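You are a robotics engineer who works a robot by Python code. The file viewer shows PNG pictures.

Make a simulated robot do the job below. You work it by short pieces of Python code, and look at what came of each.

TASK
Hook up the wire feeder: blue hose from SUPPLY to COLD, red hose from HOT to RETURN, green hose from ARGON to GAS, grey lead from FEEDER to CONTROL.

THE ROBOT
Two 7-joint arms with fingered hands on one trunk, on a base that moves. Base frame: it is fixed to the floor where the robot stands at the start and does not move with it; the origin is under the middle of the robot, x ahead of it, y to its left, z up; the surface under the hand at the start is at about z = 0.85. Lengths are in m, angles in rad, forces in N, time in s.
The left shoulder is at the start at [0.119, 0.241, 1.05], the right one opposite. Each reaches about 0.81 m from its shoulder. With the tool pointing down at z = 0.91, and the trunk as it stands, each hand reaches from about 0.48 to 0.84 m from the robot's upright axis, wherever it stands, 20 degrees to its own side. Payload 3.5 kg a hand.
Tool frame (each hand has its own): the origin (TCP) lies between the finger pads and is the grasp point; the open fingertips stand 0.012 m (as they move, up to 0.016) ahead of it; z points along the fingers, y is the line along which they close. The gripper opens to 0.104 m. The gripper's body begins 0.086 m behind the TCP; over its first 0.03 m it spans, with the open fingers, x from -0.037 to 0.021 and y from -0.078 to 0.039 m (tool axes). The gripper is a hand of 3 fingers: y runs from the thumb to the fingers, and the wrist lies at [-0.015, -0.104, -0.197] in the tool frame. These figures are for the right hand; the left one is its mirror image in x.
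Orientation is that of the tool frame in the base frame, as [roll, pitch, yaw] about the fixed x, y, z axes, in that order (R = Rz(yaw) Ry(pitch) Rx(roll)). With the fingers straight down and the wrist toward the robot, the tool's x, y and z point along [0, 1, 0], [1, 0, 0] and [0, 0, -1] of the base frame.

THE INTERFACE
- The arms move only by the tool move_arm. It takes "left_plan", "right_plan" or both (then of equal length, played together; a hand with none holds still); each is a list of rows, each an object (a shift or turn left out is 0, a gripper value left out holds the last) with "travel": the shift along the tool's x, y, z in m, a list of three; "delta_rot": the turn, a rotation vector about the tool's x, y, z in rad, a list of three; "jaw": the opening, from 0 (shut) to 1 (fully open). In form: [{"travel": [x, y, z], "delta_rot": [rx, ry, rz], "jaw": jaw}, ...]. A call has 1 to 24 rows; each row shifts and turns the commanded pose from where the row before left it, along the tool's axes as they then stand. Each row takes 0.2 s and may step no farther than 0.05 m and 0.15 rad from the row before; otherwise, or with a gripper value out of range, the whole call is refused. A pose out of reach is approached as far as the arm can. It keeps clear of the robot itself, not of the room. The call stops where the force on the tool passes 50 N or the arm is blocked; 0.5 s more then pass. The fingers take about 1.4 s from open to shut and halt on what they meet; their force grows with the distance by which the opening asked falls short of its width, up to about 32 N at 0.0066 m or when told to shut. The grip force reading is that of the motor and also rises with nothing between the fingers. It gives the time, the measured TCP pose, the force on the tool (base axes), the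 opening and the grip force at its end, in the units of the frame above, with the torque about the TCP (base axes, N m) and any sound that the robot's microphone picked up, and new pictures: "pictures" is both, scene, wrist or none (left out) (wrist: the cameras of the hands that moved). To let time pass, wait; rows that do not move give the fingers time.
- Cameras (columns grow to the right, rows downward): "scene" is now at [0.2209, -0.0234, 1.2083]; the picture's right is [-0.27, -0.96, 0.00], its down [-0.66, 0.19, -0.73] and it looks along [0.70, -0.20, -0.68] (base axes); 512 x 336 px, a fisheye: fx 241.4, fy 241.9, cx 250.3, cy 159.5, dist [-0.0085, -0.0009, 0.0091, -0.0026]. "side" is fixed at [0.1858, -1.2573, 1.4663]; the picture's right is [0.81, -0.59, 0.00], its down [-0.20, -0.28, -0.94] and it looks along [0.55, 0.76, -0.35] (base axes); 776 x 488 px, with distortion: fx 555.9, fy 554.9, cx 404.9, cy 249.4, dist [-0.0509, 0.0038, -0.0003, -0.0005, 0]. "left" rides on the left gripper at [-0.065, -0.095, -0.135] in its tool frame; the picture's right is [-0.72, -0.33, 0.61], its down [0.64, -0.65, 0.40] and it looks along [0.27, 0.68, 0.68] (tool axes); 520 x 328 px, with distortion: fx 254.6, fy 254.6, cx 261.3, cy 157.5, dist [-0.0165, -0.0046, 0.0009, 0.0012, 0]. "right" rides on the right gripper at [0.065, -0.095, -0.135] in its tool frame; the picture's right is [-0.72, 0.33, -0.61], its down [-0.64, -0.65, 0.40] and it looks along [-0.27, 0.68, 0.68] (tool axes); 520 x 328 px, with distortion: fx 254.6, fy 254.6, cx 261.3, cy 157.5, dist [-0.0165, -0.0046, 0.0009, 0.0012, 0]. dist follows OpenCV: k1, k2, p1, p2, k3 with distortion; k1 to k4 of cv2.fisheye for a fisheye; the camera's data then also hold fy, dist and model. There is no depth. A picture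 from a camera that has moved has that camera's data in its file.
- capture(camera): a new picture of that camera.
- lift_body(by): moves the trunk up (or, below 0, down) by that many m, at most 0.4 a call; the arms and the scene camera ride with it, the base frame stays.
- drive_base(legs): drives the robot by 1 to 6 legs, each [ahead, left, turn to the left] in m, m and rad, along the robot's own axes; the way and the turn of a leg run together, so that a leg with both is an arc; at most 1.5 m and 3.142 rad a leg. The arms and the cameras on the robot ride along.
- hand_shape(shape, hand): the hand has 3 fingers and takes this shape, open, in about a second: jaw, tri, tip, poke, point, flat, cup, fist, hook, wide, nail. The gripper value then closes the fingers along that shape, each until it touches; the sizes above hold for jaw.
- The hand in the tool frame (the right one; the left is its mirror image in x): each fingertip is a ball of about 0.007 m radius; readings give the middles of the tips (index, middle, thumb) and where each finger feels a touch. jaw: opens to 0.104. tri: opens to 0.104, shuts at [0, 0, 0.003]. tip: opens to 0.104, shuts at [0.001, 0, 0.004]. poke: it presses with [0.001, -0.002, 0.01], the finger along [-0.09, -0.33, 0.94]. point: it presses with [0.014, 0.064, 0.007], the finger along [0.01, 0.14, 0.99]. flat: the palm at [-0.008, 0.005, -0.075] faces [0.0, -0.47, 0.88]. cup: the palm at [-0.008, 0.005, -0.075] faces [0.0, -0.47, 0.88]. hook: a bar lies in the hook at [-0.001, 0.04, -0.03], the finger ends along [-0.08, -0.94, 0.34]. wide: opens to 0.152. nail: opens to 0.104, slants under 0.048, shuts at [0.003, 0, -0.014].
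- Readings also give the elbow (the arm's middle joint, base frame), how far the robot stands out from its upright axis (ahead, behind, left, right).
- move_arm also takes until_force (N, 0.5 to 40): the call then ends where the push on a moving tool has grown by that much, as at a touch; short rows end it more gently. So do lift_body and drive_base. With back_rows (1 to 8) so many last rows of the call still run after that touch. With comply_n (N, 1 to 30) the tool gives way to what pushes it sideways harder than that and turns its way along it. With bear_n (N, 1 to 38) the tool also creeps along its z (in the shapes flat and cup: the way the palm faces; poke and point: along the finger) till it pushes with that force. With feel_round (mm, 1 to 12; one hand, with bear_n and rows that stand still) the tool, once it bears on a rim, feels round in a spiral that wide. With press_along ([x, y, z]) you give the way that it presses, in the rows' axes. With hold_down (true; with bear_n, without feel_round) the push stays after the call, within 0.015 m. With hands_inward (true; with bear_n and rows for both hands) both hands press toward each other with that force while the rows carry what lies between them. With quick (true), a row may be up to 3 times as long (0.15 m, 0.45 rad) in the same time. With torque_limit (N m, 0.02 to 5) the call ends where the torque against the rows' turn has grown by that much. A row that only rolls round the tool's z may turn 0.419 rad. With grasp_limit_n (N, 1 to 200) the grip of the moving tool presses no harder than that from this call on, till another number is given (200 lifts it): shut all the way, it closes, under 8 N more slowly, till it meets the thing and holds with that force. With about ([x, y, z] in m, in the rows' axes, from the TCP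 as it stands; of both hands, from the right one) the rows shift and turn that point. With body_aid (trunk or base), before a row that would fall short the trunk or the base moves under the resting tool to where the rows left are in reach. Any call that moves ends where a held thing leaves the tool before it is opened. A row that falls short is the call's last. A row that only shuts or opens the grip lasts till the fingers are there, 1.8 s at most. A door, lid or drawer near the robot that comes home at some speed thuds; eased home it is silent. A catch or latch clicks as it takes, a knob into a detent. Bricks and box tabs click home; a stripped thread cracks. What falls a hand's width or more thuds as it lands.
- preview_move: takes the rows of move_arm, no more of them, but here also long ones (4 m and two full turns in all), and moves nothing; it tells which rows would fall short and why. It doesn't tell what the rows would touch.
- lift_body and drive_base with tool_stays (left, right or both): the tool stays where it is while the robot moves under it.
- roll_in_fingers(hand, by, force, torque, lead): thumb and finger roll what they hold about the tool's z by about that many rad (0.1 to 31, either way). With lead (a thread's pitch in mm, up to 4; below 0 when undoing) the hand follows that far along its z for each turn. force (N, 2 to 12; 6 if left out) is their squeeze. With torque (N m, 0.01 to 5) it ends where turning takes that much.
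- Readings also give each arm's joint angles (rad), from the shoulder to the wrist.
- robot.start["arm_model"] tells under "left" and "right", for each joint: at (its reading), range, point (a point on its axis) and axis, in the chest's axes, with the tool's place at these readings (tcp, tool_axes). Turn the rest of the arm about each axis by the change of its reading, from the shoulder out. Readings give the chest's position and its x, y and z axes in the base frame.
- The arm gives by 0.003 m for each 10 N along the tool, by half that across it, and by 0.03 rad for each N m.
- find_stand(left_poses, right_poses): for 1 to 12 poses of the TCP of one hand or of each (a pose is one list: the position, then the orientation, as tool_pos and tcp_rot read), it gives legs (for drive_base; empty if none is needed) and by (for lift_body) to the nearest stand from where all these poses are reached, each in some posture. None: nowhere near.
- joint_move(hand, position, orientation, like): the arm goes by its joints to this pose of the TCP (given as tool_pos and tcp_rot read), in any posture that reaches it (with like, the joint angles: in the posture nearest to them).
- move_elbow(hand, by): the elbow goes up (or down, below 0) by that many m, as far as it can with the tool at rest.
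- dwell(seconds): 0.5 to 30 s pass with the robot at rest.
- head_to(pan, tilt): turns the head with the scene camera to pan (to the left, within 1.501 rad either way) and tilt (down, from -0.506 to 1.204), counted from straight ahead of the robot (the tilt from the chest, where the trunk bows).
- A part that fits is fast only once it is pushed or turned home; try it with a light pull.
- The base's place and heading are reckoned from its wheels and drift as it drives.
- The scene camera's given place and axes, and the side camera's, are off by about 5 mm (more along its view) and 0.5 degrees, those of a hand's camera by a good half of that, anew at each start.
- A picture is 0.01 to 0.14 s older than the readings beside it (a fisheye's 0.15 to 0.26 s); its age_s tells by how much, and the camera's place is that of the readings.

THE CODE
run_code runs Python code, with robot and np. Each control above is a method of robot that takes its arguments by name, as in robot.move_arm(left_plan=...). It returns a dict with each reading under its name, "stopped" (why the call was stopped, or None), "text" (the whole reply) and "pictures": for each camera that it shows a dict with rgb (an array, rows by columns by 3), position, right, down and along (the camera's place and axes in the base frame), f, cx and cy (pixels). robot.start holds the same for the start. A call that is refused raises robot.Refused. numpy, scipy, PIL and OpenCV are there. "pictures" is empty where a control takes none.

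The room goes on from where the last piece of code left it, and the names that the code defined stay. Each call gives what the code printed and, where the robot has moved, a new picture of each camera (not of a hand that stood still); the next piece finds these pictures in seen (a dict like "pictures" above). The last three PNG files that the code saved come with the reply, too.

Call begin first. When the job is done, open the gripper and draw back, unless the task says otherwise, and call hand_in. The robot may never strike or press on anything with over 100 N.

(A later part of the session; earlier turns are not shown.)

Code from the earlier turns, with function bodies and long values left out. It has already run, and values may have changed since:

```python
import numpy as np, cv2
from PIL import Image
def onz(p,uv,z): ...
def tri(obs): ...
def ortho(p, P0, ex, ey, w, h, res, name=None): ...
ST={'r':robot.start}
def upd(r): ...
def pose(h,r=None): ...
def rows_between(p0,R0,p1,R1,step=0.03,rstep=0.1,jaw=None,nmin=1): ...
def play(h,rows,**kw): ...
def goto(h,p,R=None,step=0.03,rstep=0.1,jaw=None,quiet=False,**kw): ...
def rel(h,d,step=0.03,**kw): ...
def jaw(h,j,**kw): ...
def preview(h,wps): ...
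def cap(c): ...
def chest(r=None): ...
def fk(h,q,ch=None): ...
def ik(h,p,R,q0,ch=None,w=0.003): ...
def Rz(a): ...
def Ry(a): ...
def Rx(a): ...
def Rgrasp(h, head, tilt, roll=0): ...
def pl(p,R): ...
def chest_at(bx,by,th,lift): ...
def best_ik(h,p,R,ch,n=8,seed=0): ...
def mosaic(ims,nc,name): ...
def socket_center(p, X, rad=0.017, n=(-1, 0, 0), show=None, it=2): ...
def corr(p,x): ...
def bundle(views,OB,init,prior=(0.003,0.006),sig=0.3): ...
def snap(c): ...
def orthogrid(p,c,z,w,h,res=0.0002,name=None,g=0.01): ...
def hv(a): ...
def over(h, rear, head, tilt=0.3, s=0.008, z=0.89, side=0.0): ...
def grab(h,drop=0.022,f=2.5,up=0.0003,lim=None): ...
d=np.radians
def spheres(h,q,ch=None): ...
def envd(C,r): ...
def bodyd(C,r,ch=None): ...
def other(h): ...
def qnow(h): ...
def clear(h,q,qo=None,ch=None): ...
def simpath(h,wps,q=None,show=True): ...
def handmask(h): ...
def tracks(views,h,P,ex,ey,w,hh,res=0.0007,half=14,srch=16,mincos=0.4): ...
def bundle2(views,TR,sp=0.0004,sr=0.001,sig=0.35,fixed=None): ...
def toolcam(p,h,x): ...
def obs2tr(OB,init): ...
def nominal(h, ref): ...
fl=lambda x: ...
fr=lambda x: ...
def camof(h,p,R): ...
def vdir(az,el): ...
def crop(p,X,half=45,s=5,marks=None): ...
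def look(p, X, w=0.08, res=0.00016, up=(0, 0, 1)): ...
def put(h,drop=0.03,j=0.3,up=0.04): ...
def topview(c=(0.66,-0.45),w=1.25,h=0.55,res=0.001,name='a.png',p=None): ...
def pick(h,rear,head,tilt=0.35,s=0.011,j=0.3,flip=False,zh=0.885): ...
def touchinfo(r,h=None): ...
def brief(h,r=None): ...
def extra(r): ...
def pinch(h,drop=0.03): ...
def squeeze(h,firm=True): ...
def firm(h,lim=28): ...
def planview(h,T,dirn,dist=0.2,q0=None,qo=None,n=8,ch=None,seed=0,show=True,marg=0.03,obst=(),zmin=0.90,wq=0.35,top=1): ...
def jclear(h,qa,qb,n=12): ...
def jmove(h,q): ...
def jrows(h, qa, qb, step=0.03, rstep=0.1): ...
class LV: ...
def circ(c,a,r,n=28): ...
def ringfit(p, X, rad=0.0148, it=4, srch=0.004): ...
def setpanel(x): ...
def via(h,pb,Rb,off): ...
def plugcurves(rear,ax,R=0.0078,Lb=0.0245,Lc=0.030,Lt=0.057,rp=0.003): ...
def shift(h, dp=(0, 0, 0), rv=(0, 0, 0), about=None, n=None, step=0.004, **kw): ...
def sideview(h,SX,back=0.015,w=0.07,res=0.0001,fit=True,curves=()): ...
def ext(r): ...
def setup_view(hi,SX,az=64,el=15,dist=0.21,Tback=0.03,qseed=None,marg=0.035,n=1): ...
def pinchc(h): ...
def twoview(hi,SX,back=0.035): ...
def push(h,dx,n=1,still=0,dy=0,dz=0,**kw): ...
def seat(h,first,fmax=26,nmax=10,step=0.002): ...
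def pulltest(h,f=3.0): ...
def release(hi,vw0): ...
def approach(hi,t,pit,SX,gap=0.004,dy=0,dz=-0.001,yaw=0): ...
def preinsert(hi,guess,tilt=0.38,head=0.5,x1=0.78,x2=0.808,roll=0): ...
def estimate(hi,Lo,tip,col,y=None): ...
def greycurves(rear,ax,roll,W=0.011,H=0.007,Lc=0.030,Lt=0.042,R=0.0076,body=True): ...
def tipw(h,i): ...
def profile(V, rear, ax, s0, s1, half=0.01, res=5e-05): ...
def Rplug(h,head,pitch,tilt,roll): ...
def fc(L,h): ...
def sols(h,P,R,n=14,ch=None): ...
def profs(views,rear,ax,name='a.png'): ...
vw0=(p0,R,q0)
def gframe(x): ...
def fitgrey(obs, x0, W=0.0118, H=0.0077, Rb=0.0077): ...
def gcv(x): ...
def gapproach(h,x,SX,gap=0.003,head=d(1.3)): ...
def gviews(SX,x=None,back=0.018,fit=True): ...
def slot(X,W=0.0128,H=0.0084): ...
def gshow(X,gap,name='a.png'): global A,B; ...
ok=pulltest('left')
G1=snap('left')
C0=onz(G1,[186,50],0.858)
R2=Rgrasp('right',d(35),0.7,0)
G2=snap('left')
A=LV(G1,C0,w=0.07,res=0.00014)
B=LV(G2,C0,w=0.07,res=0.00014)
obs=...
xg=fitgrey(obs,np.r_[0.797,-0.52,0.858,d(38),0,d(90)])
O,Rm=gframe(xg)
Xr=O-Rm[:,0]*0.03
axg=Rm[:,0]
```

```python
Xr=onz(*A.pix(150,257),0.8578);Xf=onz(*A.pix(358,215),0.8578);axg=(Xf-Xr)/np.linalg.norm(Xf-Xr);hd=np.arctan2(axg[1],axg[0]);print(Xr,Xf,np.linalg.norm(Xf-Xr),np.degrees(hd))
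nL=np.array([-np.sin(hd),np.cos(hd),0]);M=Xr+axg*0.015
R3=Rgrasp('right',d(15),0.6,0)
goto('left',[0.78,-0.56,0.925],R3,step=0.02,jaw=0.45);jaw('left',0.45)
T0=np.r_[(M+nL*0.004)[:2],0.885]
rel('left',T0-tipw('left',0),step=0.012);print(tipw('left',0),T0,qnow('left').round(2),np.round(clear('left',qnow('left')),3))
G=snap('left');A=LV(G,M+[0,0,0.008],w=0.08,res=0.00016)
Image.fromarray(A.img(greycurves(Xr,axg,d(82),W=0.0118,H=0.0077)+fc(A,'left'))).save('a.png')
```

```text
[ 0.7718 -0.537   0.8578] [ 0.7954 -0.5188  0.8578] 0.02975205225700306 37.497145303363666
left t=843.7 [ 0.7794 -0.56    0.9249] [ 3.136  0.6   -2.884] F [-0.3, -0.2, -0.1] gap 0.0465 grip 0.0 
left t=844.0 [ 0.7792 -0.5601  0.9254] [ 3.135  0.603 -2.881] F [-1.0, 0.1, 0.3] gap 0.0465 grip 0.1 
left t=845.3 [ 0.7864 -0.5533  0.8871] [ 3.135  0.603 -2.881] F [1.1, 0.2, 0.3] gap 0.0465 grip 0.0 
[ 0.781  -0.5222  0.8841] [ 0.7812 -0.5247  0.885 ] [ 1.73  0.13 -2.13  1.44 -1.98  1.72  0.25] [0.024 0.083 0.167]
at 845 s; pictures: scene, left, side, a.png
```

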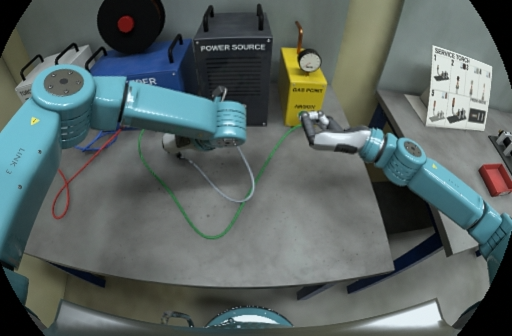

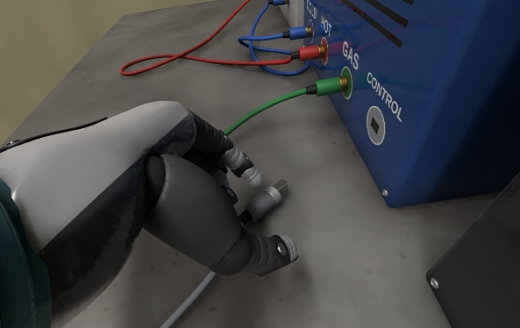

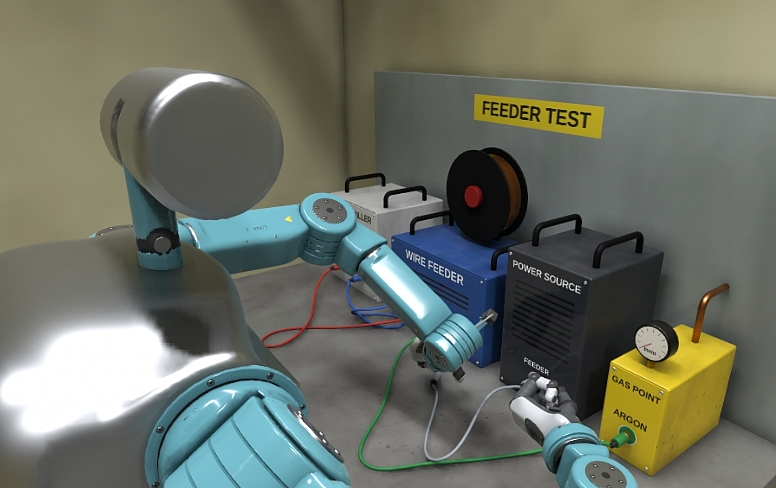

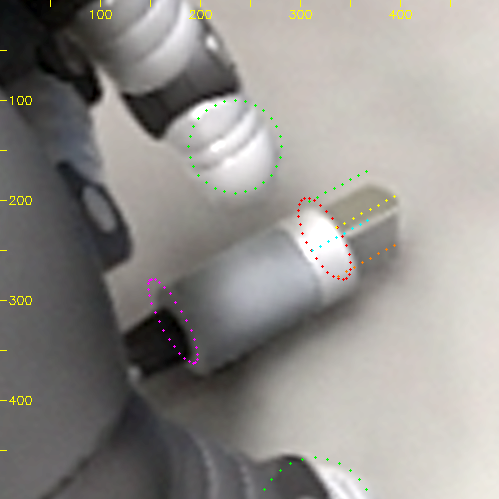

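```python
shift('left',-nL*0.003)
r=shift('left',[0,0,-0.016],step=0.002,until_force=2.0);touchinfo(r,'left');print(tipw('left',0))
ims=[]
if r['stopped']:
    for k in range(3):
        r=shift('left',-nL*0.006+[0,0,[0.0008,0,-0.0006][k]],step=0.001);touchinfo(r,'left');print(tipw('left',0))
        G=snap('left');A=LV(G,M-nL*0.005,w=0.08,res=0.0002)
        ims.append(A.img([(circ(Xr,axg,0.0076),(255,0,255)),(circ(Xr-nL*0.012,axg,0.0076),(255,255,0))]))
        if r['left_contact_force'][2]<0.3 and k>0: break
    Image.fromarray(np.hstack(ims)).save('a.png')
```

```text
left t=845.9 [ 0.7892 -0.5573  0.8869] [ 3.136  0.602 -2.883] F [0.3, 0.1, 0.4] gap 0.0465 grip 0.2 
   >> stopped in row 8 (left hand): force
left t=848.1 [ 0.7874 -0.5573  0.8733] [ 3.135  0.602 -2.883] F [-0.6, -0.4, -0.2] gap 0.0469 grip 0.0 STOP
    ['left_touch: [[0.0037, 0.0314, 0.0095], -, -]']
[ 0.7821 -0.5262  0.8703]
left t=849.8 [ 0.7926 -0.5619  0.8747] [ 3.135  0.602 -2.883] F [-0.9, -0.1, 1.1] gap 0.0463 grip 0.0 
    []
[ 0.7872 -0.5316  0.8721]
left t=851.3 [ 0.7953 -0.5671  0.8746] [ 3.135  0.602 -2.883] F [-1.1, 0.0, 0.6] gap 0.0462 grip 0.1 
    []
[ 0.7896 -0.5375  0.8714]
left t=853.2 [ 0.799  -0.5729  0.8741] [ 3.133  0.603 -2.885] F [-0.1, 0.6, 1.4] gap 0.0466 grip 0.1 
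    ['left_touch: [[0.0024, 0.0295, 0.0099], -, -]']
[ 0.7936 -0.5424  0.8713]
at 853 s; pictures: scene, left, side, a.png
```

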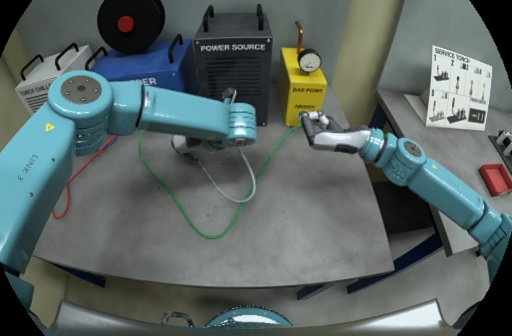

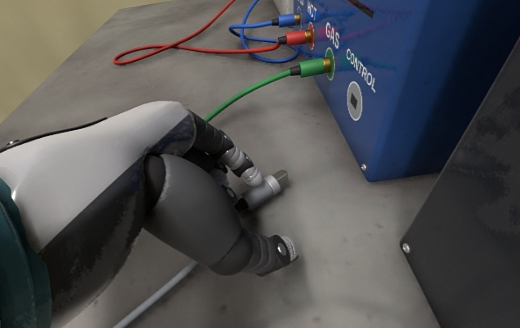

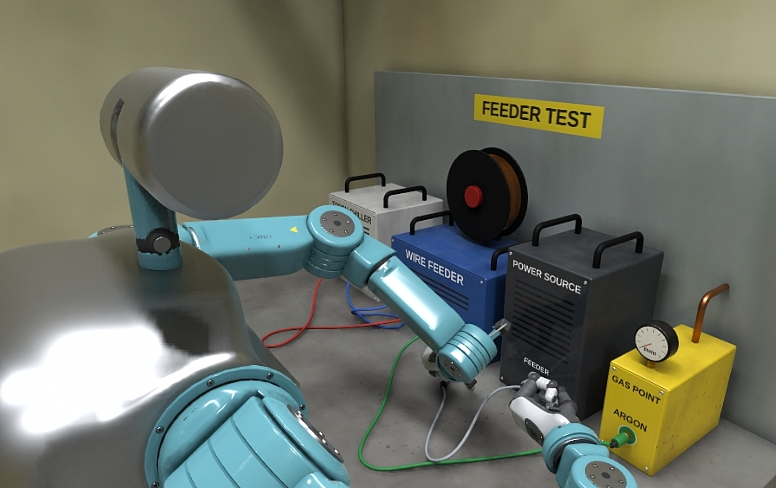

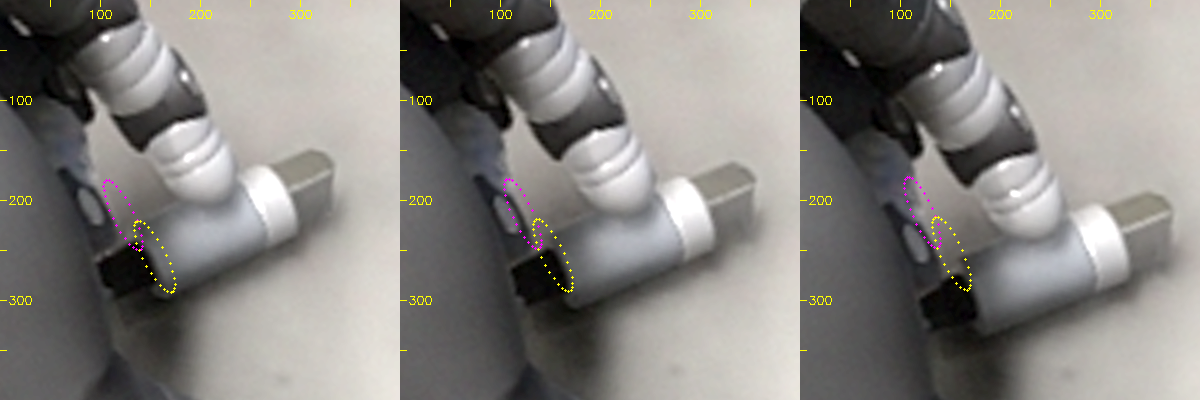

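```python
shift('left',[0,0,0.005],step=0.002)
G=snap('left');A=LV(G,tipw('left',0)*[1,1,0]+[0,0,0.858],w=0.08,res=0.0002);Image.fromarray(A.img(fc(A,'left'))).save('a.png');print(tipw('left',0))
```

```text
left t=854.2 [ 0.7991 -0.5715  0.878 ] [ 3.136  0.602 -2.883] F [-0.2, -0.7, 0.2] gap 0.0461 grip 0.0 
[ 0.7931 -0.5417  0.8746]
at 854 s; pictures: scene, left, side, a.png
```

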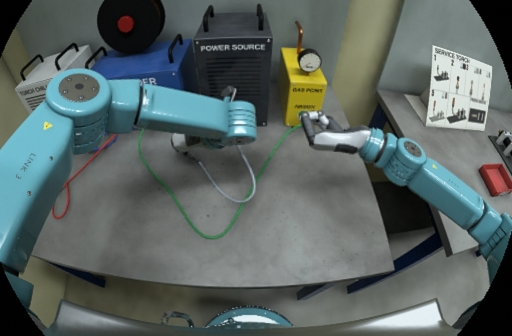

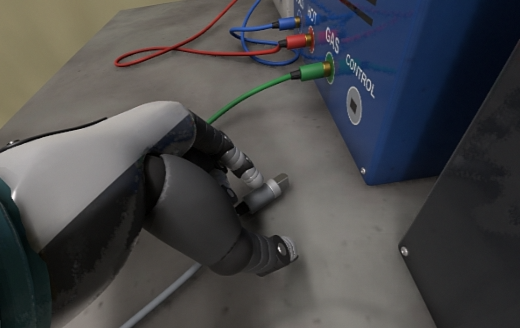

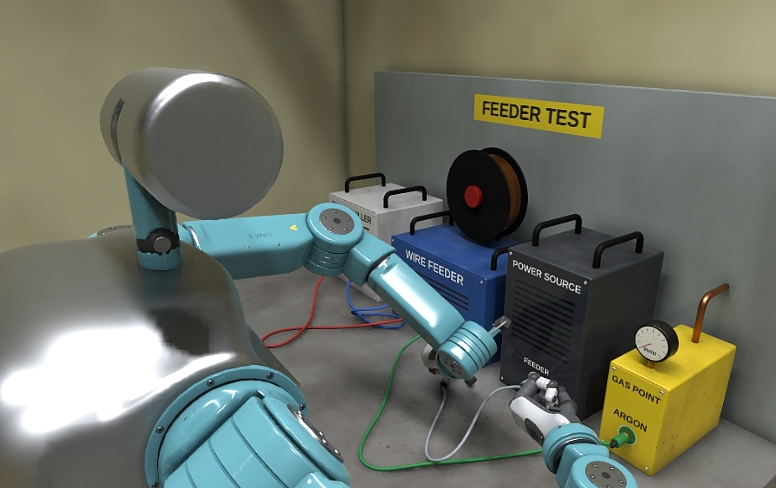

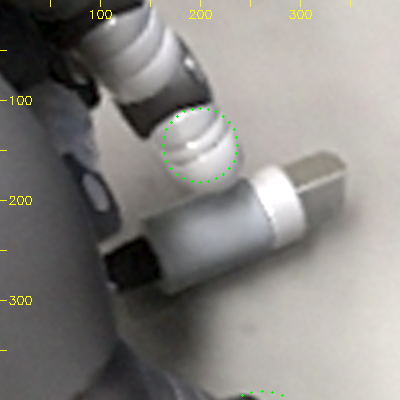

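```python
Xr=onz(*A.pix(157,256),0.8578);Xf=onz(*A.pix(291,199),0.8578);axg=(Xf-Xr)/np.linalg.norm(Xf-Xr);hd=np.arctan2(axg[1],axg[0]);print(Xr,Xf,np.linalg.norm(Xf-Xr),np.degrees(hd))
nL=np.array([-np.sin(hd),np.cos(hd),0]);M=Xr+axg*0.014
off=(M+nL*0.002-tipw('left',0))*[1,1,0];print(off)
shift('left',off+[0,0,0.002])
r=shift('left',[0,0,-0.009],step=0.001,until_force=3.0);touchinfo(r,'left');print(tipw('left',0))
ims=[]
for k in range(3):
    r=shift('left',-nL*0.006+[0,0,[-0.0003,-0.0003,-0.001][k]],step=0.001);touchinfo(r,'left');print(tipw('left',0))
    G=snap('left');A=LV(G,M-nL*0.005,w=0.08,res=0.0002)
    ims.append(A.img([(circ(Xr,axg,0.0076),(255,0,255)),(circ(Xr-nL*0.012,axg,0.0076),(255,255,0))]))
Image.fromarray(np.hstack(ims)).save('a.png')
```

```text
[ 0.7862 -0.556   0.8578] [ 0.8112 -0.5396  0.8578] 0.029983944675033656 33.204053055345916
[ 0.0036 -0.005  -0.    ]
left t=854.9 [ 0.8021 -0.5769  0.8814] [ 3.134  0.6   -2.882] F [0.1, -0.2, 1.0] gap 0.0461 grip 0.0 
   >> stopped in row 6 (left hand): force
left t=856.7 [ 0.8021 -0.5765  0.8765] [ 3.138  0.602 -2.881] F [-0.3, -0.8, 0.9] gap 0.0468 grip 0.1 STOP
    ['left_touch: [[0.006, 0.0334, 0.0112], -, -]']
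[ 0.7956 -0.546   0.873 ]
left t=858.4 [ 0.8059 -0.5817  0.8771] [ 3.134  0.602 -2.884] F [0.1, 0.1, 2.2] gap 0.0456 grip 0.0 
    ['left_touch: [[0.005, 0.0311, 0.0109], -, -]']
[ 0.8001 -0.5521  0.8735]
left t=860.0 [ 0.8092 -0.5863  0.8758] [ 3.136  0.601 -2.882] F [0.5, 1.0, 0.4] gap 0.0466 grip 0.1 
    []
[ 0.8035 -0.5557  0.8727]
left t=861.6 [ 0.8124 -0.5913  0.8738] [ 3.136  0.601 -2.882] F [-0.6, 0.5, 0.1] gap 0.0466 grip 0.2 
    []
[ 0.8067 -0.5607  0.8707]
at 862 s; pictures: scene, left, side, a.png
```

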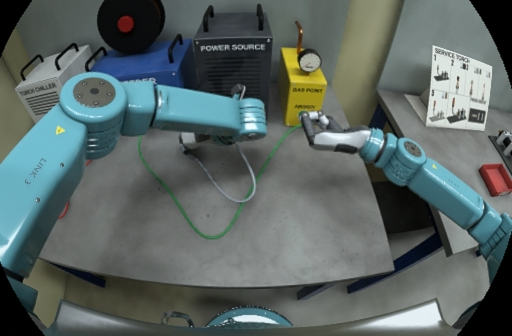

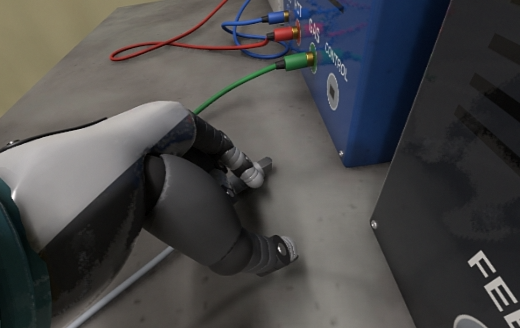

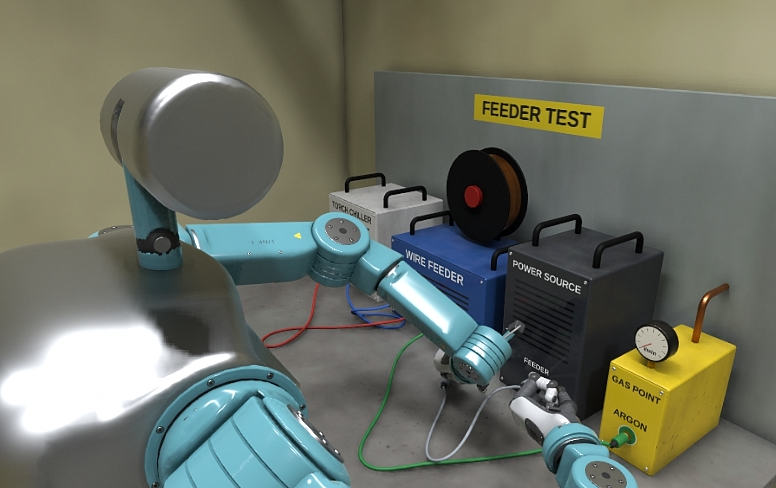

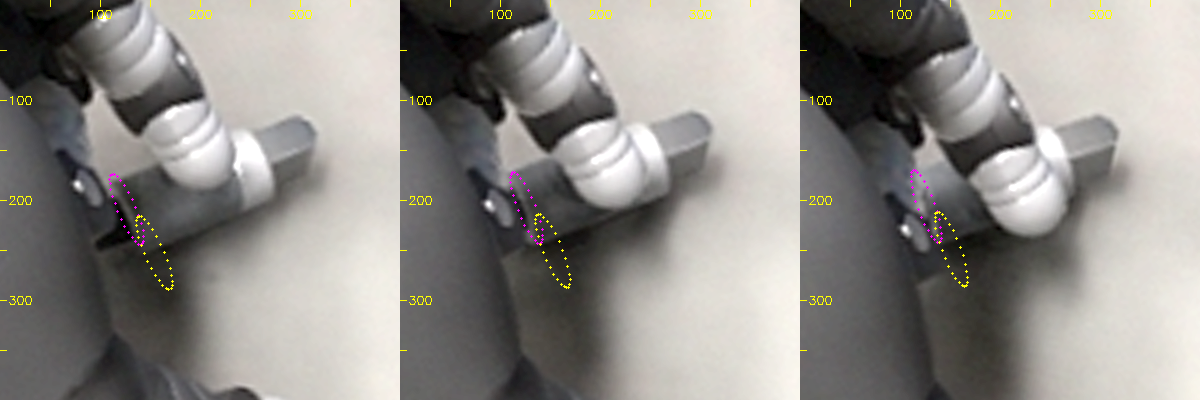

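```python
shift('left',[0,0,0.02],step=0.005)
goto('left',[0.775,-0.56,0.935],Rgrasp('right',d(15),0.65,-0.2),step=0.015,jaw=0.13);jaw('left',0.13)
G1=snap('left');GR=snap('right');p_,R_=pose('left')
def toolplane(V,x0=0.0):
    im=ortho(V,p_+R_@[x0,0,-0.05],R_[:,1],R_[:,2],0.16,0.16,0.0003)
    im=(255*np.clip(im/np.percentile(im,99.5),0,1)**0.7).astype(np.uint8);c=im.shape[0]/2
    for y in np.arange(-0.07,0.075,0.01):
        u=int(c+y/0.0003);cv2.putText(im,'%d'%round(y*1000),(u-8,12),0,.35,(255,255,0),1)
        for z in np.arange(-0.07,0.075,0.01): cv2.circle(im,(u,int(c+z/0.0003)),1,(255,0,0) if abs(y-0.04)<1e-6 else (255,255,0),-1)
    return im
A=LV(G1,[0.80,-0.546,0.858],w=0.075,res=0.00014)
Image.fromarray(np.hstack([toolplane(G1)[:533],A.img()[:533]])).save('a.png');print(ST['r']['left_fingertips'])
```

```text
left t=862.7 [ 0.8126 -0.5923  0.895 ] [ 3.134  0.604 -2.885] F [0.0, -0.1, 0.3] gap 0.0466 grip 0.1 
left t=864.2 [ 0.7745 -0.56    0.9356] [-2.888  0.627 -2.727] F [-0.4, -0.6, 0.8] gap 0.0117 grip 0.2 
left t=864.6 [ 0.7746 -0.5596  0.9354] [-2.89   0.628 -2.728] F [0.5, -0.2, 0.1] gap 0.0129 grip 0.0 
[[-0.0002, 0.0126, 0.0042], [0.0096, -0.0042, -0.047], [0.0004, -0.0144, 0.0031]]
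at 865 s; pictures: scene, left, side, a.png
```

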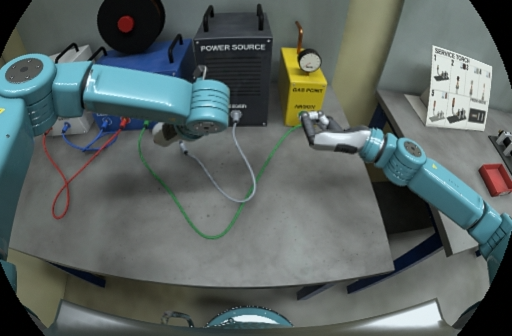

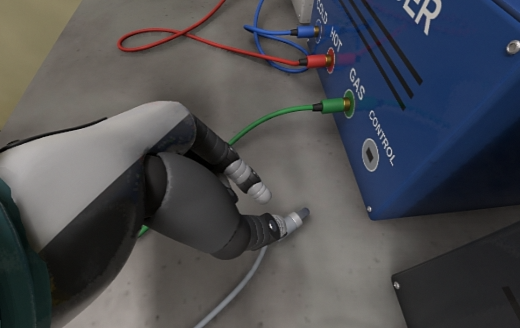

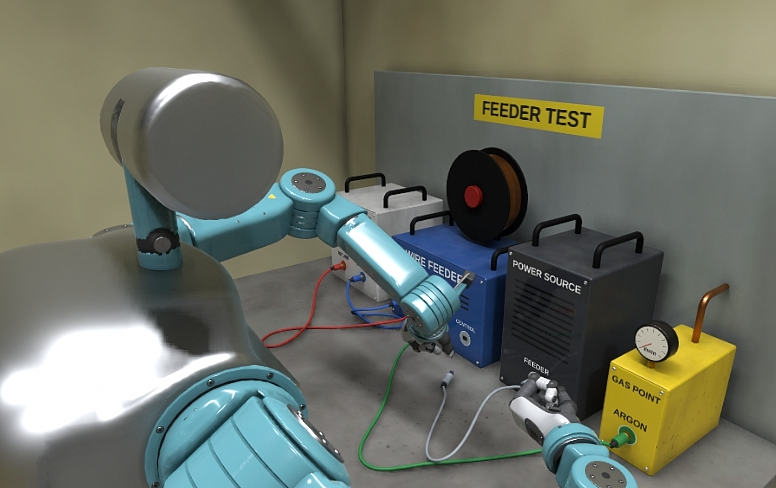

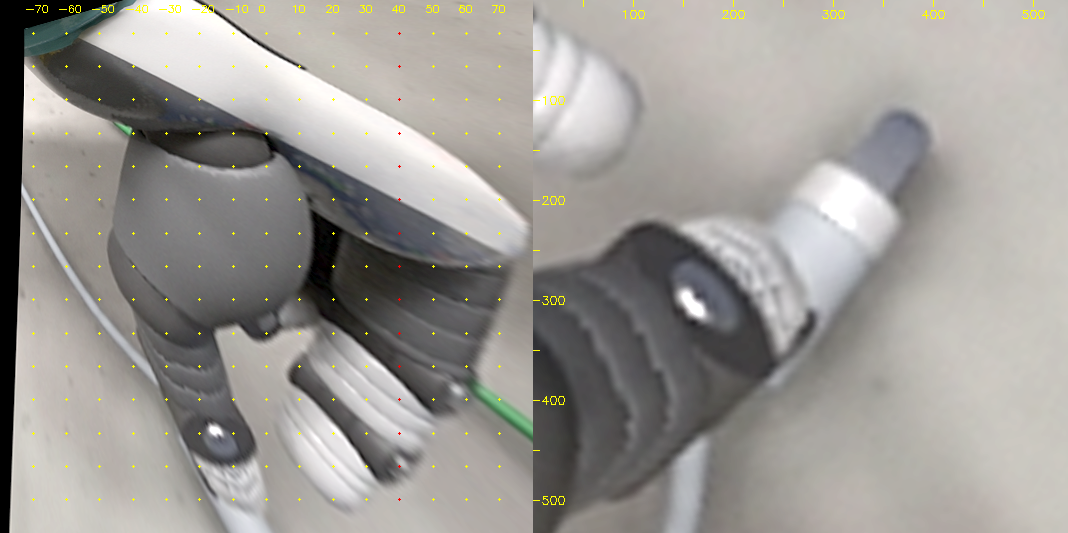

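```python
Xf=onz(*A.pix(327,188),0.8578);Xm=onz(*A.pix(262,278),0.8578);axg=(Xf-Xm)/np.linalg.norm(Xf-Xm);Xr=Xf-axg*0.03;print(Xr,Xf,np.degrees(np.arctan2(axg[1],axg[0])))
shift('left',[0.0,0.035,0.0],step=0.015);jaw('left',0.5)
G2=snap('left')
profs([G1,G2],Xr,axg,'b.png')
B=LV(G2,[0.80,-0.546,0.858],w=0.075,res=0.00014);Image.fromarray(B.img(greycurves(Xr,axg,d(100),W=0.0118,H=0.0077))).save('a.png')
```

```text
[ 0.7876 -0.5547  0.8578] [ 0.8124 -0.5378  0.8578] 34.389094949731316
left t=865.6 [ 0.7752 -0.5239  0.9331] [-2.89   0.628 -2.728] F [0.0, 0.2, -0.8] gap 0.013 grip 0.1 
left t=866.6 [ 0.7752 -0.5243  0.9331] [-2.89   0.628 -2.728] F [0.0, -0.3, -0.1] gap 0.0502 grip 0.0 
view angle -11.9
view angle -5.3
at 867 s; pictures: scene, left, side, b.png, a.png
```

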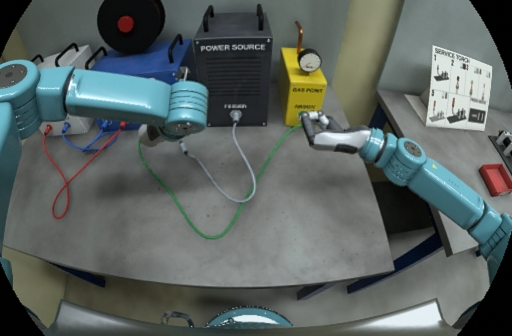

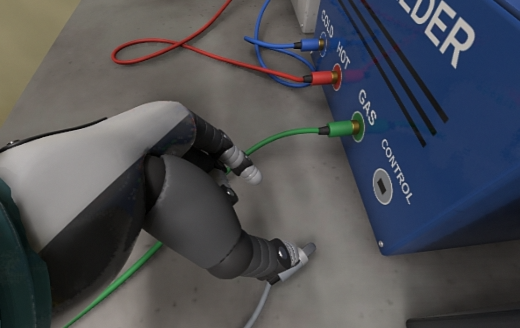

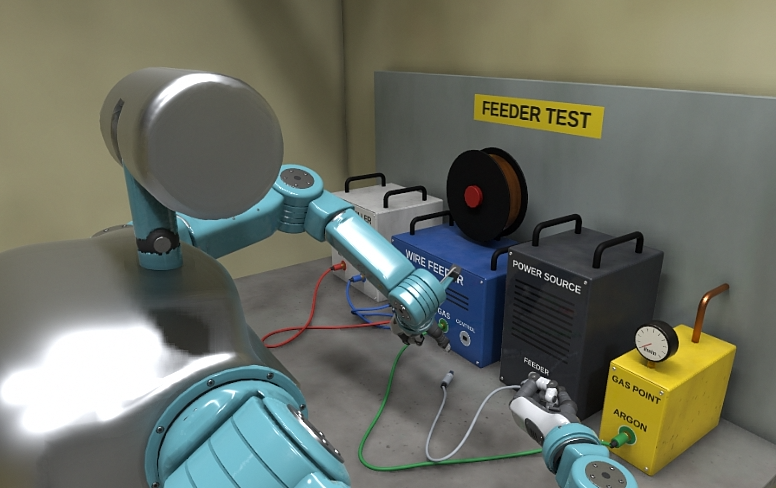

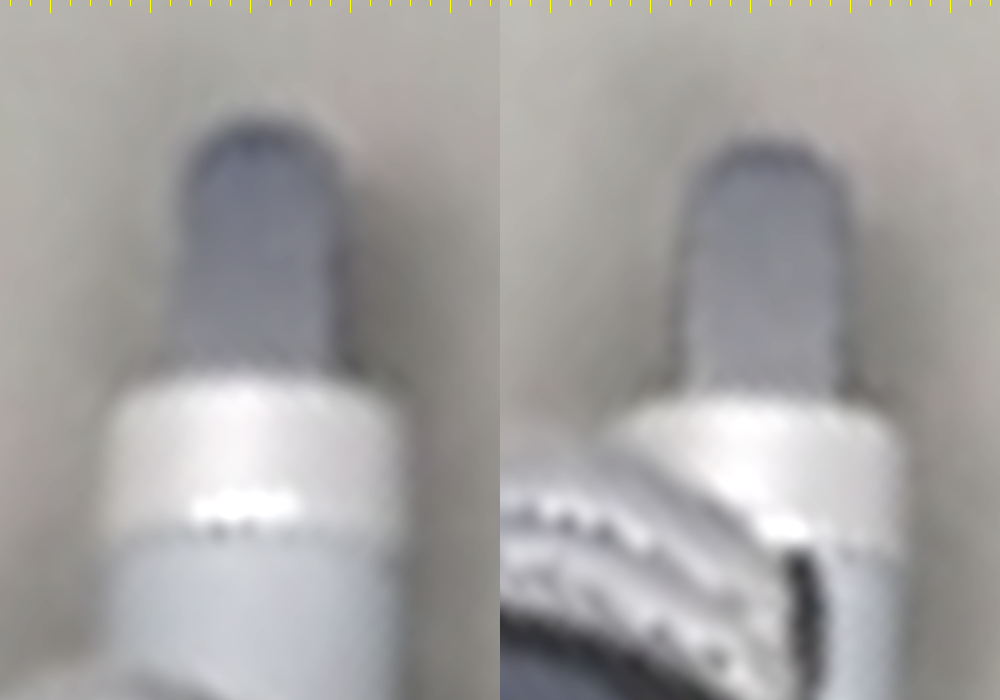

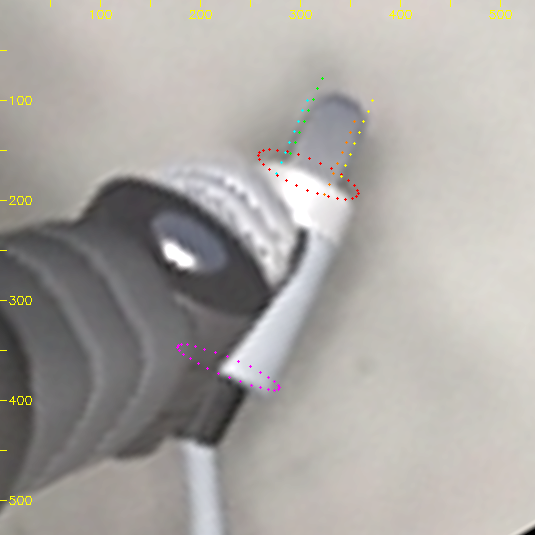

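```python
goto('left',[0.74,-0.50,1.02],Rgrasp('right',d(0),0.75,-0.6),step=0.025)
upd(robot.hand_shape(shape='fist',hand='left'))
ch0=chest();ch=(ch0[0]+[0,0.28,0],ch0[1]);SC_=np.array([0.885,-0.495,0.899])
qflip=np.array([1.45,0.08,-1.87,1.47,-2.6,1.68,-0.1])
for P,hd_,tl,ro in [([0.796,-0.548,0.863],34,0.68,-0.08),([0.80,-0.50,0.92],1.3,0.68,1.35),([0.866,-0.497,0.901],1.3,0.68,1.35),([0.866,-0.497,0.901],1.3,0.68,1.5)]:
    q,e=ik('right',np.array(P),Rgrasp('left',d(hd_),tl,ro),qflip,ch);C,r_=spheres('right',q,ch)
    print(q.round(2),'err %.4f'%e,envd(C,r_)[:7].round(3),round(bodyd(C,r_,ch)[[0,1,2,3,4,5,6,10,11,12,13,14,15]].min(),3),fk('right',q,ch)[2][3].round(2));qflip=q
    if ro==1.35: qf=q
p,R,q=planview('left',SC_-[0.02,0,0],vdir(64,17),0.21,q0=np.array([0.99,0.55,-1.13,1.6,-0.44,0.15,-0.5]),qo=qf,n=1,ch=ch,marg=0.035,wq=0.3,zmin=0.915)
# left standby, in today's frame (before the drive)
qs_,e=ik('left',p+[-0.11,0.14,0.03],R,q,ch);print(qs_.round(2),e,fk('left',qs_)[0].round(3),jclear('left',qnow('left'),qs_,24))
qa=qnow('left');print([fk('left',qa+(qs_-qa)*t_)[0].round(2).tolist() for t_ in np.linspace(0,1,6)])
```

```text
left t=868.1 [ 0.7392 -0.5012  1.0215] [-2.389  0.6   -2.655] F [-0.1, -0.7, -0.6] gap 0.0506 grip 0.0 
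[ 1.53  0.37 -2.02  1.78 -2.77  1.53 -0.17] err 0.0000 [-0.002  0.019  0.048  0.072  0.098  0.126  0.136] 0.171 [ 0.58 -0.77  1.13]
[ 1.3   0.7  -1.51  1.83 -2.3   0.77  0.35] err 0.0000 [0.043 0.05  0.091 0.127 0.153 0.099 0.14 ] 0.202 [ 0.53 -0.86  1.09]
[ 1.33  0.56 -1.51  1.48 -2.08  0.65  0.09] err 0.0001 [0.    0.015 0.049 0.081 0.109 0.033 0.074] 0.219 [ 0.55 -0.82  1.09]
[ 1.27  0.59 -1.48  1.45 -1.96  0.5  -0.01] err 0.0000 [0.    0.015 0.051 0.081 0.108 0.032 0.073] 0.221 [ 0.54 -0.83  1.08]
view 0.0 q [ 1.04  0.51 -1.19  1.58 -0.53  0.2  -0.49] tcp [ 0.822 -0.477  1.026] dist 0.210 az 64 el 17 pix [385.  57.] clear [0.049 0.044 0.193]
[ 0.7   1.07 -0.89  2.12 -0.39  0.27 -0.55] 6.0138143410705314e-05 [ 0.712 -0.617  1.056] [0.096 0.151 0.158]
[[0.74, -0.5, 1.02], [0.67, -0.59, 0.97], [0.62, -0.66, 0.98], [0.62, -0.69, 1.02], [0.66, -0.67, 1.06], [0.71, -0.62, 1.06]]
at 870 s; pictures: scene, left, side
```

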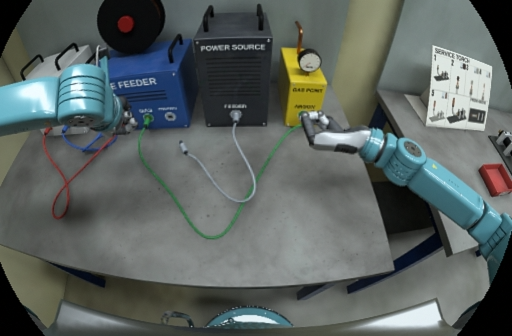

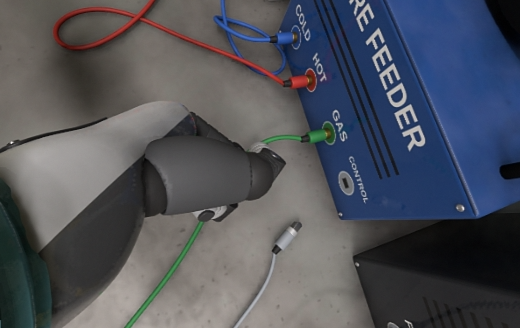

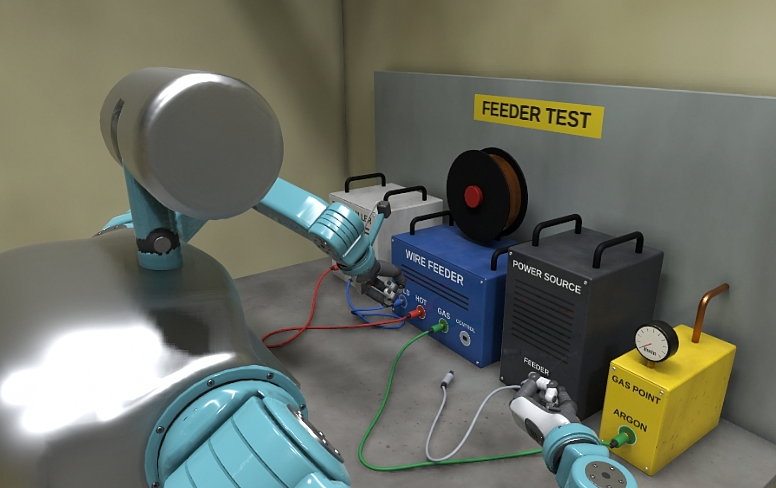

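```python
qs_,e=ik('left',p+[-0.11,0.24,0.03],R,qs_,ch);qa=qnow('left');c=jclear('left',qa,qs_,24);print(qs_.round(2),e,c)
if c.min()>0.06:
    for t_ in (0.5,1.0): jmove('left',qa+(qs_-qa)*t_)
    goto('right',pose('right')[0]+[-0.04,-0.02,0.02],step=0.02)
    r=upd(robot.drive_base(legs=[[0,0.28,0]]));extra(r);print(r['robot x, y, heading'],r['stopped'])
    qa=qnow('right')
    qb,e=ik('right',np.array([0.76,-0.57,1.0]),Rgrasp('left',d(20),0.72,0.3),np.array([1.55,0.55,-1.48,2.03,-2.31,1.81,0.21]));print(qa.round(2),qb.round(2),e,jclear('right',qa,qb,24))
    print([fk('right',qa+(qb-qa)*t_)[0].round(2).tolist() for t_ in np.linspace(0,1,6)])
```

```text
[ 0.47  1.27 -0.64  1.99 -0.11  0.59 -0.76] 5.5728025363745195e-05 [0.088 0.211 0.158]
left t=871.8 [ 0.6165 -0.6276  0.986 ] [-1.783 -0.55  -2.767] F [0.3, 0.3, 0.4] gap 0.0959 grip 0.0 
   q [1.225, 1.096, -1.265, 2.11, -1.126, 0.998, -0.241]
left t=873.7 [ 0.7118 -0.5173  1.0546] [-0.859 -1.119 -2.764] F [0.8, 0.5, 0.0] gap 0.0959 grip 0.1 
   q [0.48, 1.267, -0.66, 1.981, -0.106, 0.595, -0.766]
right t=874.7 [ 0.7181 -0.861   1.0626] [-0.786  1.224 -0.374] F [-0.3, 0.7, -1.0] gap 0.0 grip 0.0 
[0.215, -0.4591, 0.024] None
[ 0.55  1.12 -0.74  2.19 -0.35  0.18 -0.49] [ 1.62  0.61 -1.58  2.08 -2.37  1.71 -0.12] 1.7456991339937694e-05 [0.071 0.21  0.155]
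[[0.71, -0.58, 1.06], [0.65, -0.5, 1.07], [0.6, -0.46, 1.03], [0.61, -0.47, 0.96], [0.67, -0.52, 0.94], [0.76, -0.57, 1.0]]
at 877 s; pictures: scene, right, left, side
```

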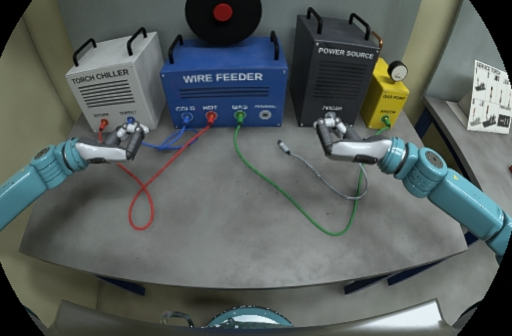

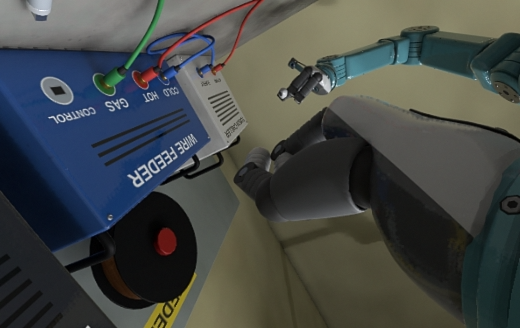

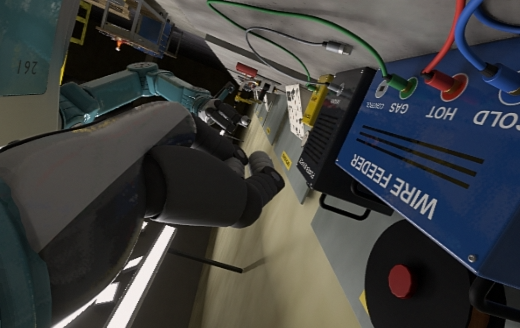

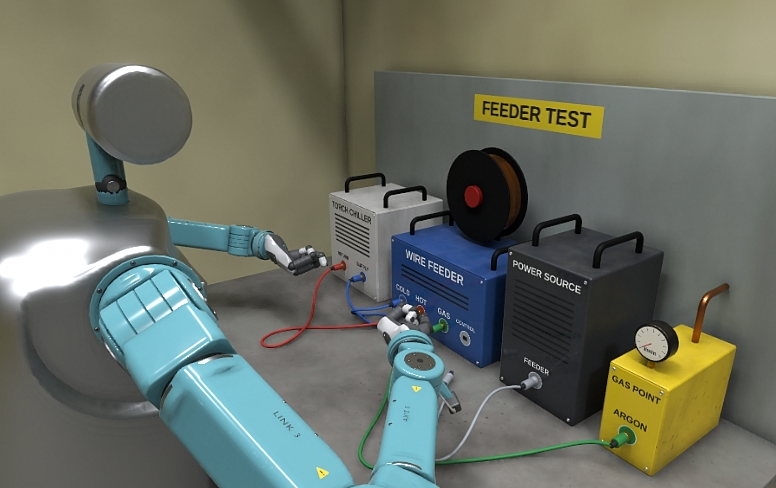

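```python
qb,e=ik('right',np.array([0.76,-0.57,1.04]),Rgrasp('left',d(20),0.72,0.3),qb);c=jclear('right',qa,qb,24);print(qb.round(2),e,c)
if c.min()>0.06:
    for t_ in (0.35,0.7,1.0): jmove('right',qa+(qb-qa)*t_)
    upd(robot.hand_shape(shape='tip',hand='right'))
    Rp=Rgrasp('left',d(34),0.68,0)
    simpath('right',[([0.785,-0.555,0.92],Rp)])
    goto('right',[0.785,-0.555,0.92],Rp,step=0.02,jaw=0.9)
    GR=snap('right');GL=snap('left')
    A=LV(GR,[0.80,-0.547,0.858],w=0.075,res=0.00015);B=LV(GL,[0.80,-0.547,0.858],w=0.075,res=0.00015)
    cv=greycurves(Xr,axg,d(99),W=0.0118,H=0.0077)
    Image.fromarray(np.hstack([A.img(cv),B.img(cv)])).save('a.png')
```

```text
[ 1.69  0.61 -1.51  2.08 -2.27  1.76 -0.16] 7.039408930089409e-06 [0.102 0.208 0.15 ]
right t=878.5 [ 0.613  -0.4684  1.0573] [-1.26   0.589 -0.076] F [0.3, 0.4, 0.3] gap 0.096 grip 0.1 
   q [1.012, 0.956, -1.089, 2.15, -0.976, 0.698, -0.41]
right t=880.0 [ 0.6368 -0.4903  0.974 ] [-2.043 -0.036 -0.002] F [-1.0, 0.1, -0.5] gap 0.096 grip 0.1 
   q [1.332, 0.756, -1.262, 2.115, -1.703, 1.299, -0.257]
right t=881.4 [ 0.7609 -0.5691  1.0406] [-2.755 -0.682  0.096] F [0.8, 0.5, 0.3] gap 0.096 grip 0.2 
   q [1.686, 0.604, -1.506, 2.08, -2.276, 1.765, -0.166]
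  q [ 1.56  0.5  -1.83  1.93 -2.69  1.57 -0.31] err 0.0000 clear env/arm/body [0.056 0.213 0.157]
right t=884.4 [ 0.7844 -0.5538  0.9186] [-3.14  -0.679  0.597] F [-0.6, -0.1, -1.0] gap 0.0957 grip 0.0
at 884 s; pictures: scene, right, side, a.png
```

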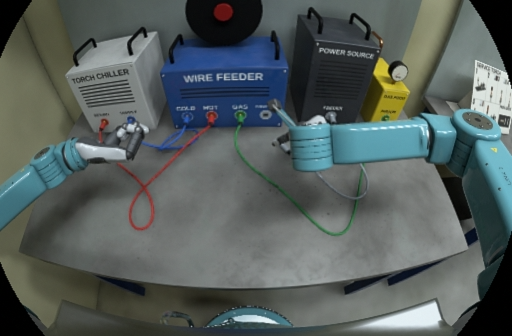

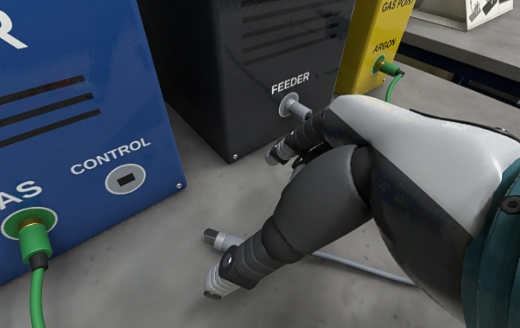

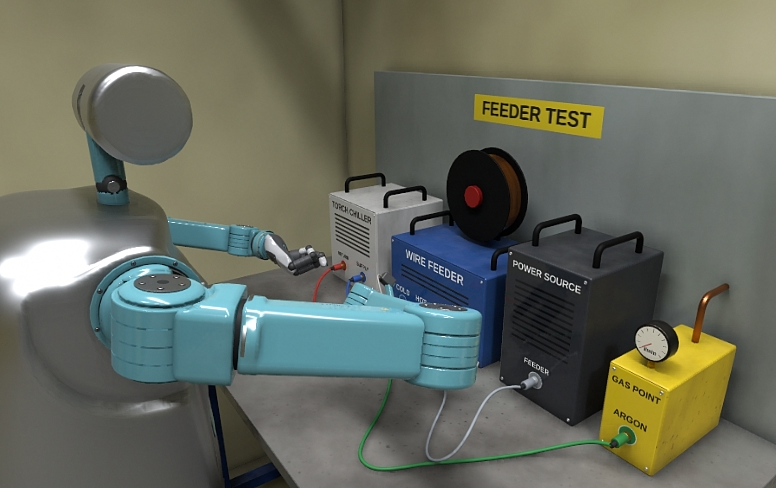

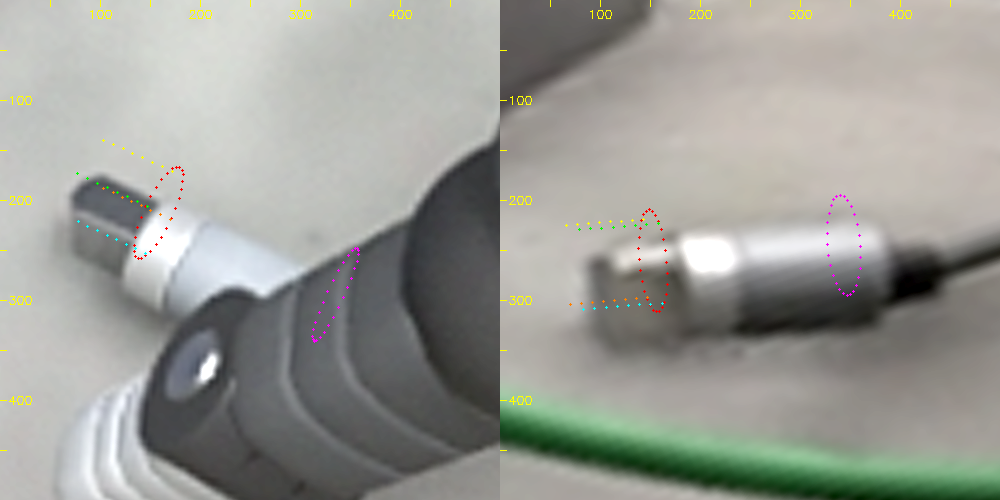

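```python
Xf=onz(*A.pix(147,243),0.8578);Xm=onz(*A.pix(235,280),0.8578);print(Xf,Xm,tri([A.pix(147,243),B.pix(183,283)]))
axg=hv(d(34));Xr=Xf-axg*0.03;hd=d(34);nL=np.array([-np.sin(hd),np.cos(hd),0]);Pc=Xr+axg*0.011
Rp=Rgrasp('left',hd,0.68,-0.06)
jaw('right',0.35)
P=np.r_[(Pc-nL*0.003)[:2],0.885]-(Rp@np.array([0,0,0.0035]))*[1,1,0]
goto('right',P+[0,0,0.015],Rp,step=0.015);goto('right',P,Rp,step=0.01);print(qnow('right').round(2),pinchc('right'),Pc)
GR=snap('right');GL=snap('left')
A=LV(GR,Pc+[0.005,0,0.005],w=0.08,res=0.00016);B=LV(GL,Pc+[0.005,0,0.01],w=0.08,res=0.00016)
cv=greycurves(Xr,axg,d(99),W=0.0118,H=0.0077)
Image.fromarray(np.hstack([A.img(cv+fc(A,'right')),B.img(cv+fc(B,'right'))])).save('a.png')
```

```text
[ 0.8084 -0.5339  0.8578] [ 0.7967 -0.5427  0.8578] (array([ 0.8085, -0.5342,  0.8565]), array([0.4, 0.5, 0.8, 0.9]))
right t=886.2 [ 0.7841 -0.5538  0.919 ] [-3.138 -0.679  0.596] F [0.6, -0.1, 0.2] gap 0.0338 grip 0.0 
right t=887.7 [ 0.7923 -0.5513  0.899 ] [ 3.066 -0.676  0.64 ] F [-0.5, 0.5, -0.1] gap 0.0357 grip 0.0 
right t=888.6 [ 0.7929 -0.5482  0.8855] [ 3.061 -0.678  0.644] F [0.7, 0.0, 0.4] gap 0.0357 grip 0.1 
[ 1.53  0.4  -1.94  1.81 -2.75  1.55 -0.24] [ 0.7946 -0.5471  0.8827] [ 0.7927 -0.5445  0.8578]
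at 889 s; pictures: scene, right, side, a.png
```

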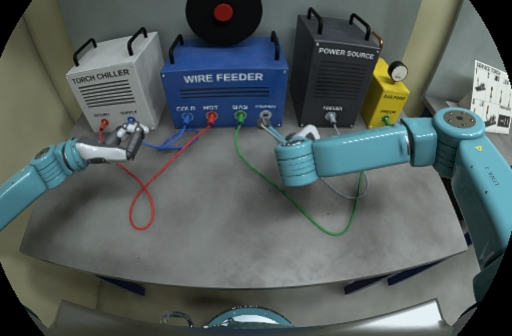

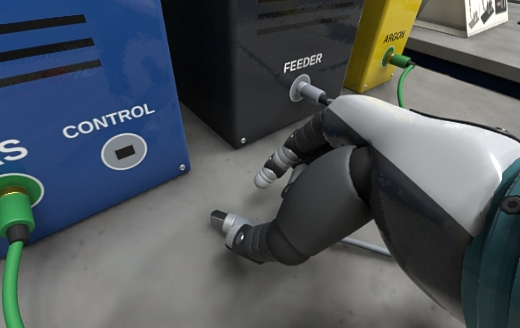

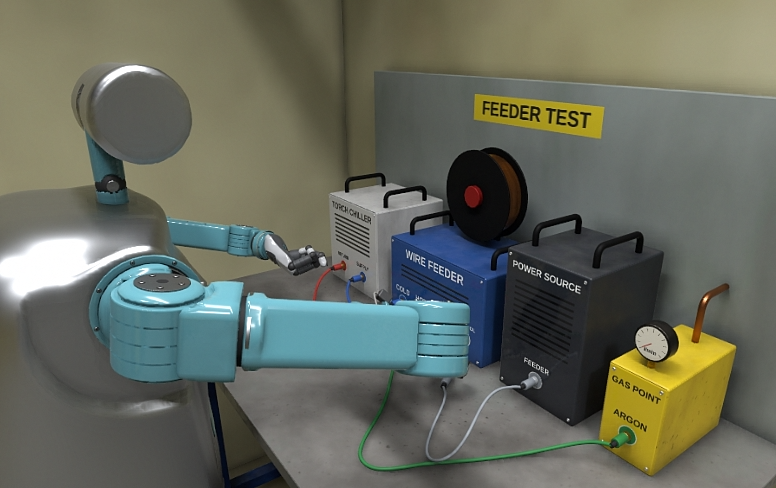

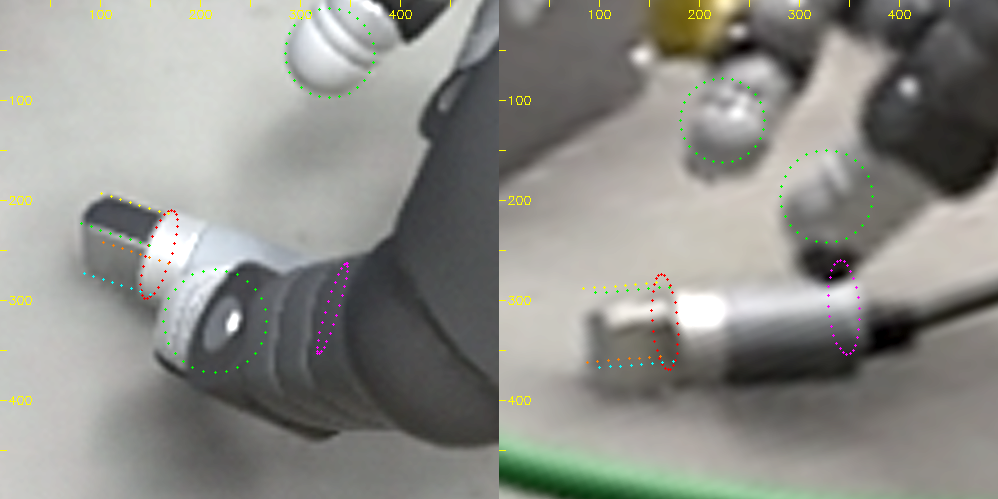

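```python
ok=pinch('right',0.03);print(ok,pinchc('right'))
GR=snap('right');GL=snap('left')
A=LV(GR,Pc+axg*0.012,w=0.08,res=0.00016);B=LV(GL,Pc+[0.005,0,0.0],w=0.08,res=0.00016)
Image.fromarray(np.hstack([A.img(cv+fc(A,'right')),B.img(cv+fc(B,'right'))])).save('a.png')
pc=pinchc('right');profs([GR],np.r_[pc[:2],0.8578]-axg*0.011,axg,'b.png')
```

```text
>> stopped in row 10 (right hand): force
right t=891.0 [ 0.7932 -0.5473  0.8636] [ 3.065 -0.677  0.64 ] F [0.0, -0.6, 0.1] gap 0.0362 grip 0.1 STOP
    ['right_touch: [-, -, [-0.0046, -0.0279, 0.0109]]']
   grip [13.4, 14.3] gap 0.008 tips [0.0005, 0.0088, 0.0042] [0.0002, -0.0149, 0.0028]
right t=893.5 [ 0.7936 -0.5502  0.8656] [ 3.061 -0.677  0.642] F [0.7, -0.4, 1.6] gap 0.008 grip 14.3 
    ['right_touch: [[0.0002, 0.0049, 0.0051], -, [-0.0008, -0.0095, 0.0039]]']
True [ 0.794  -0.5464  0.8629]
view angle 36.0
at 894 s; pictures: scene, right, side, a.png, b.png
```

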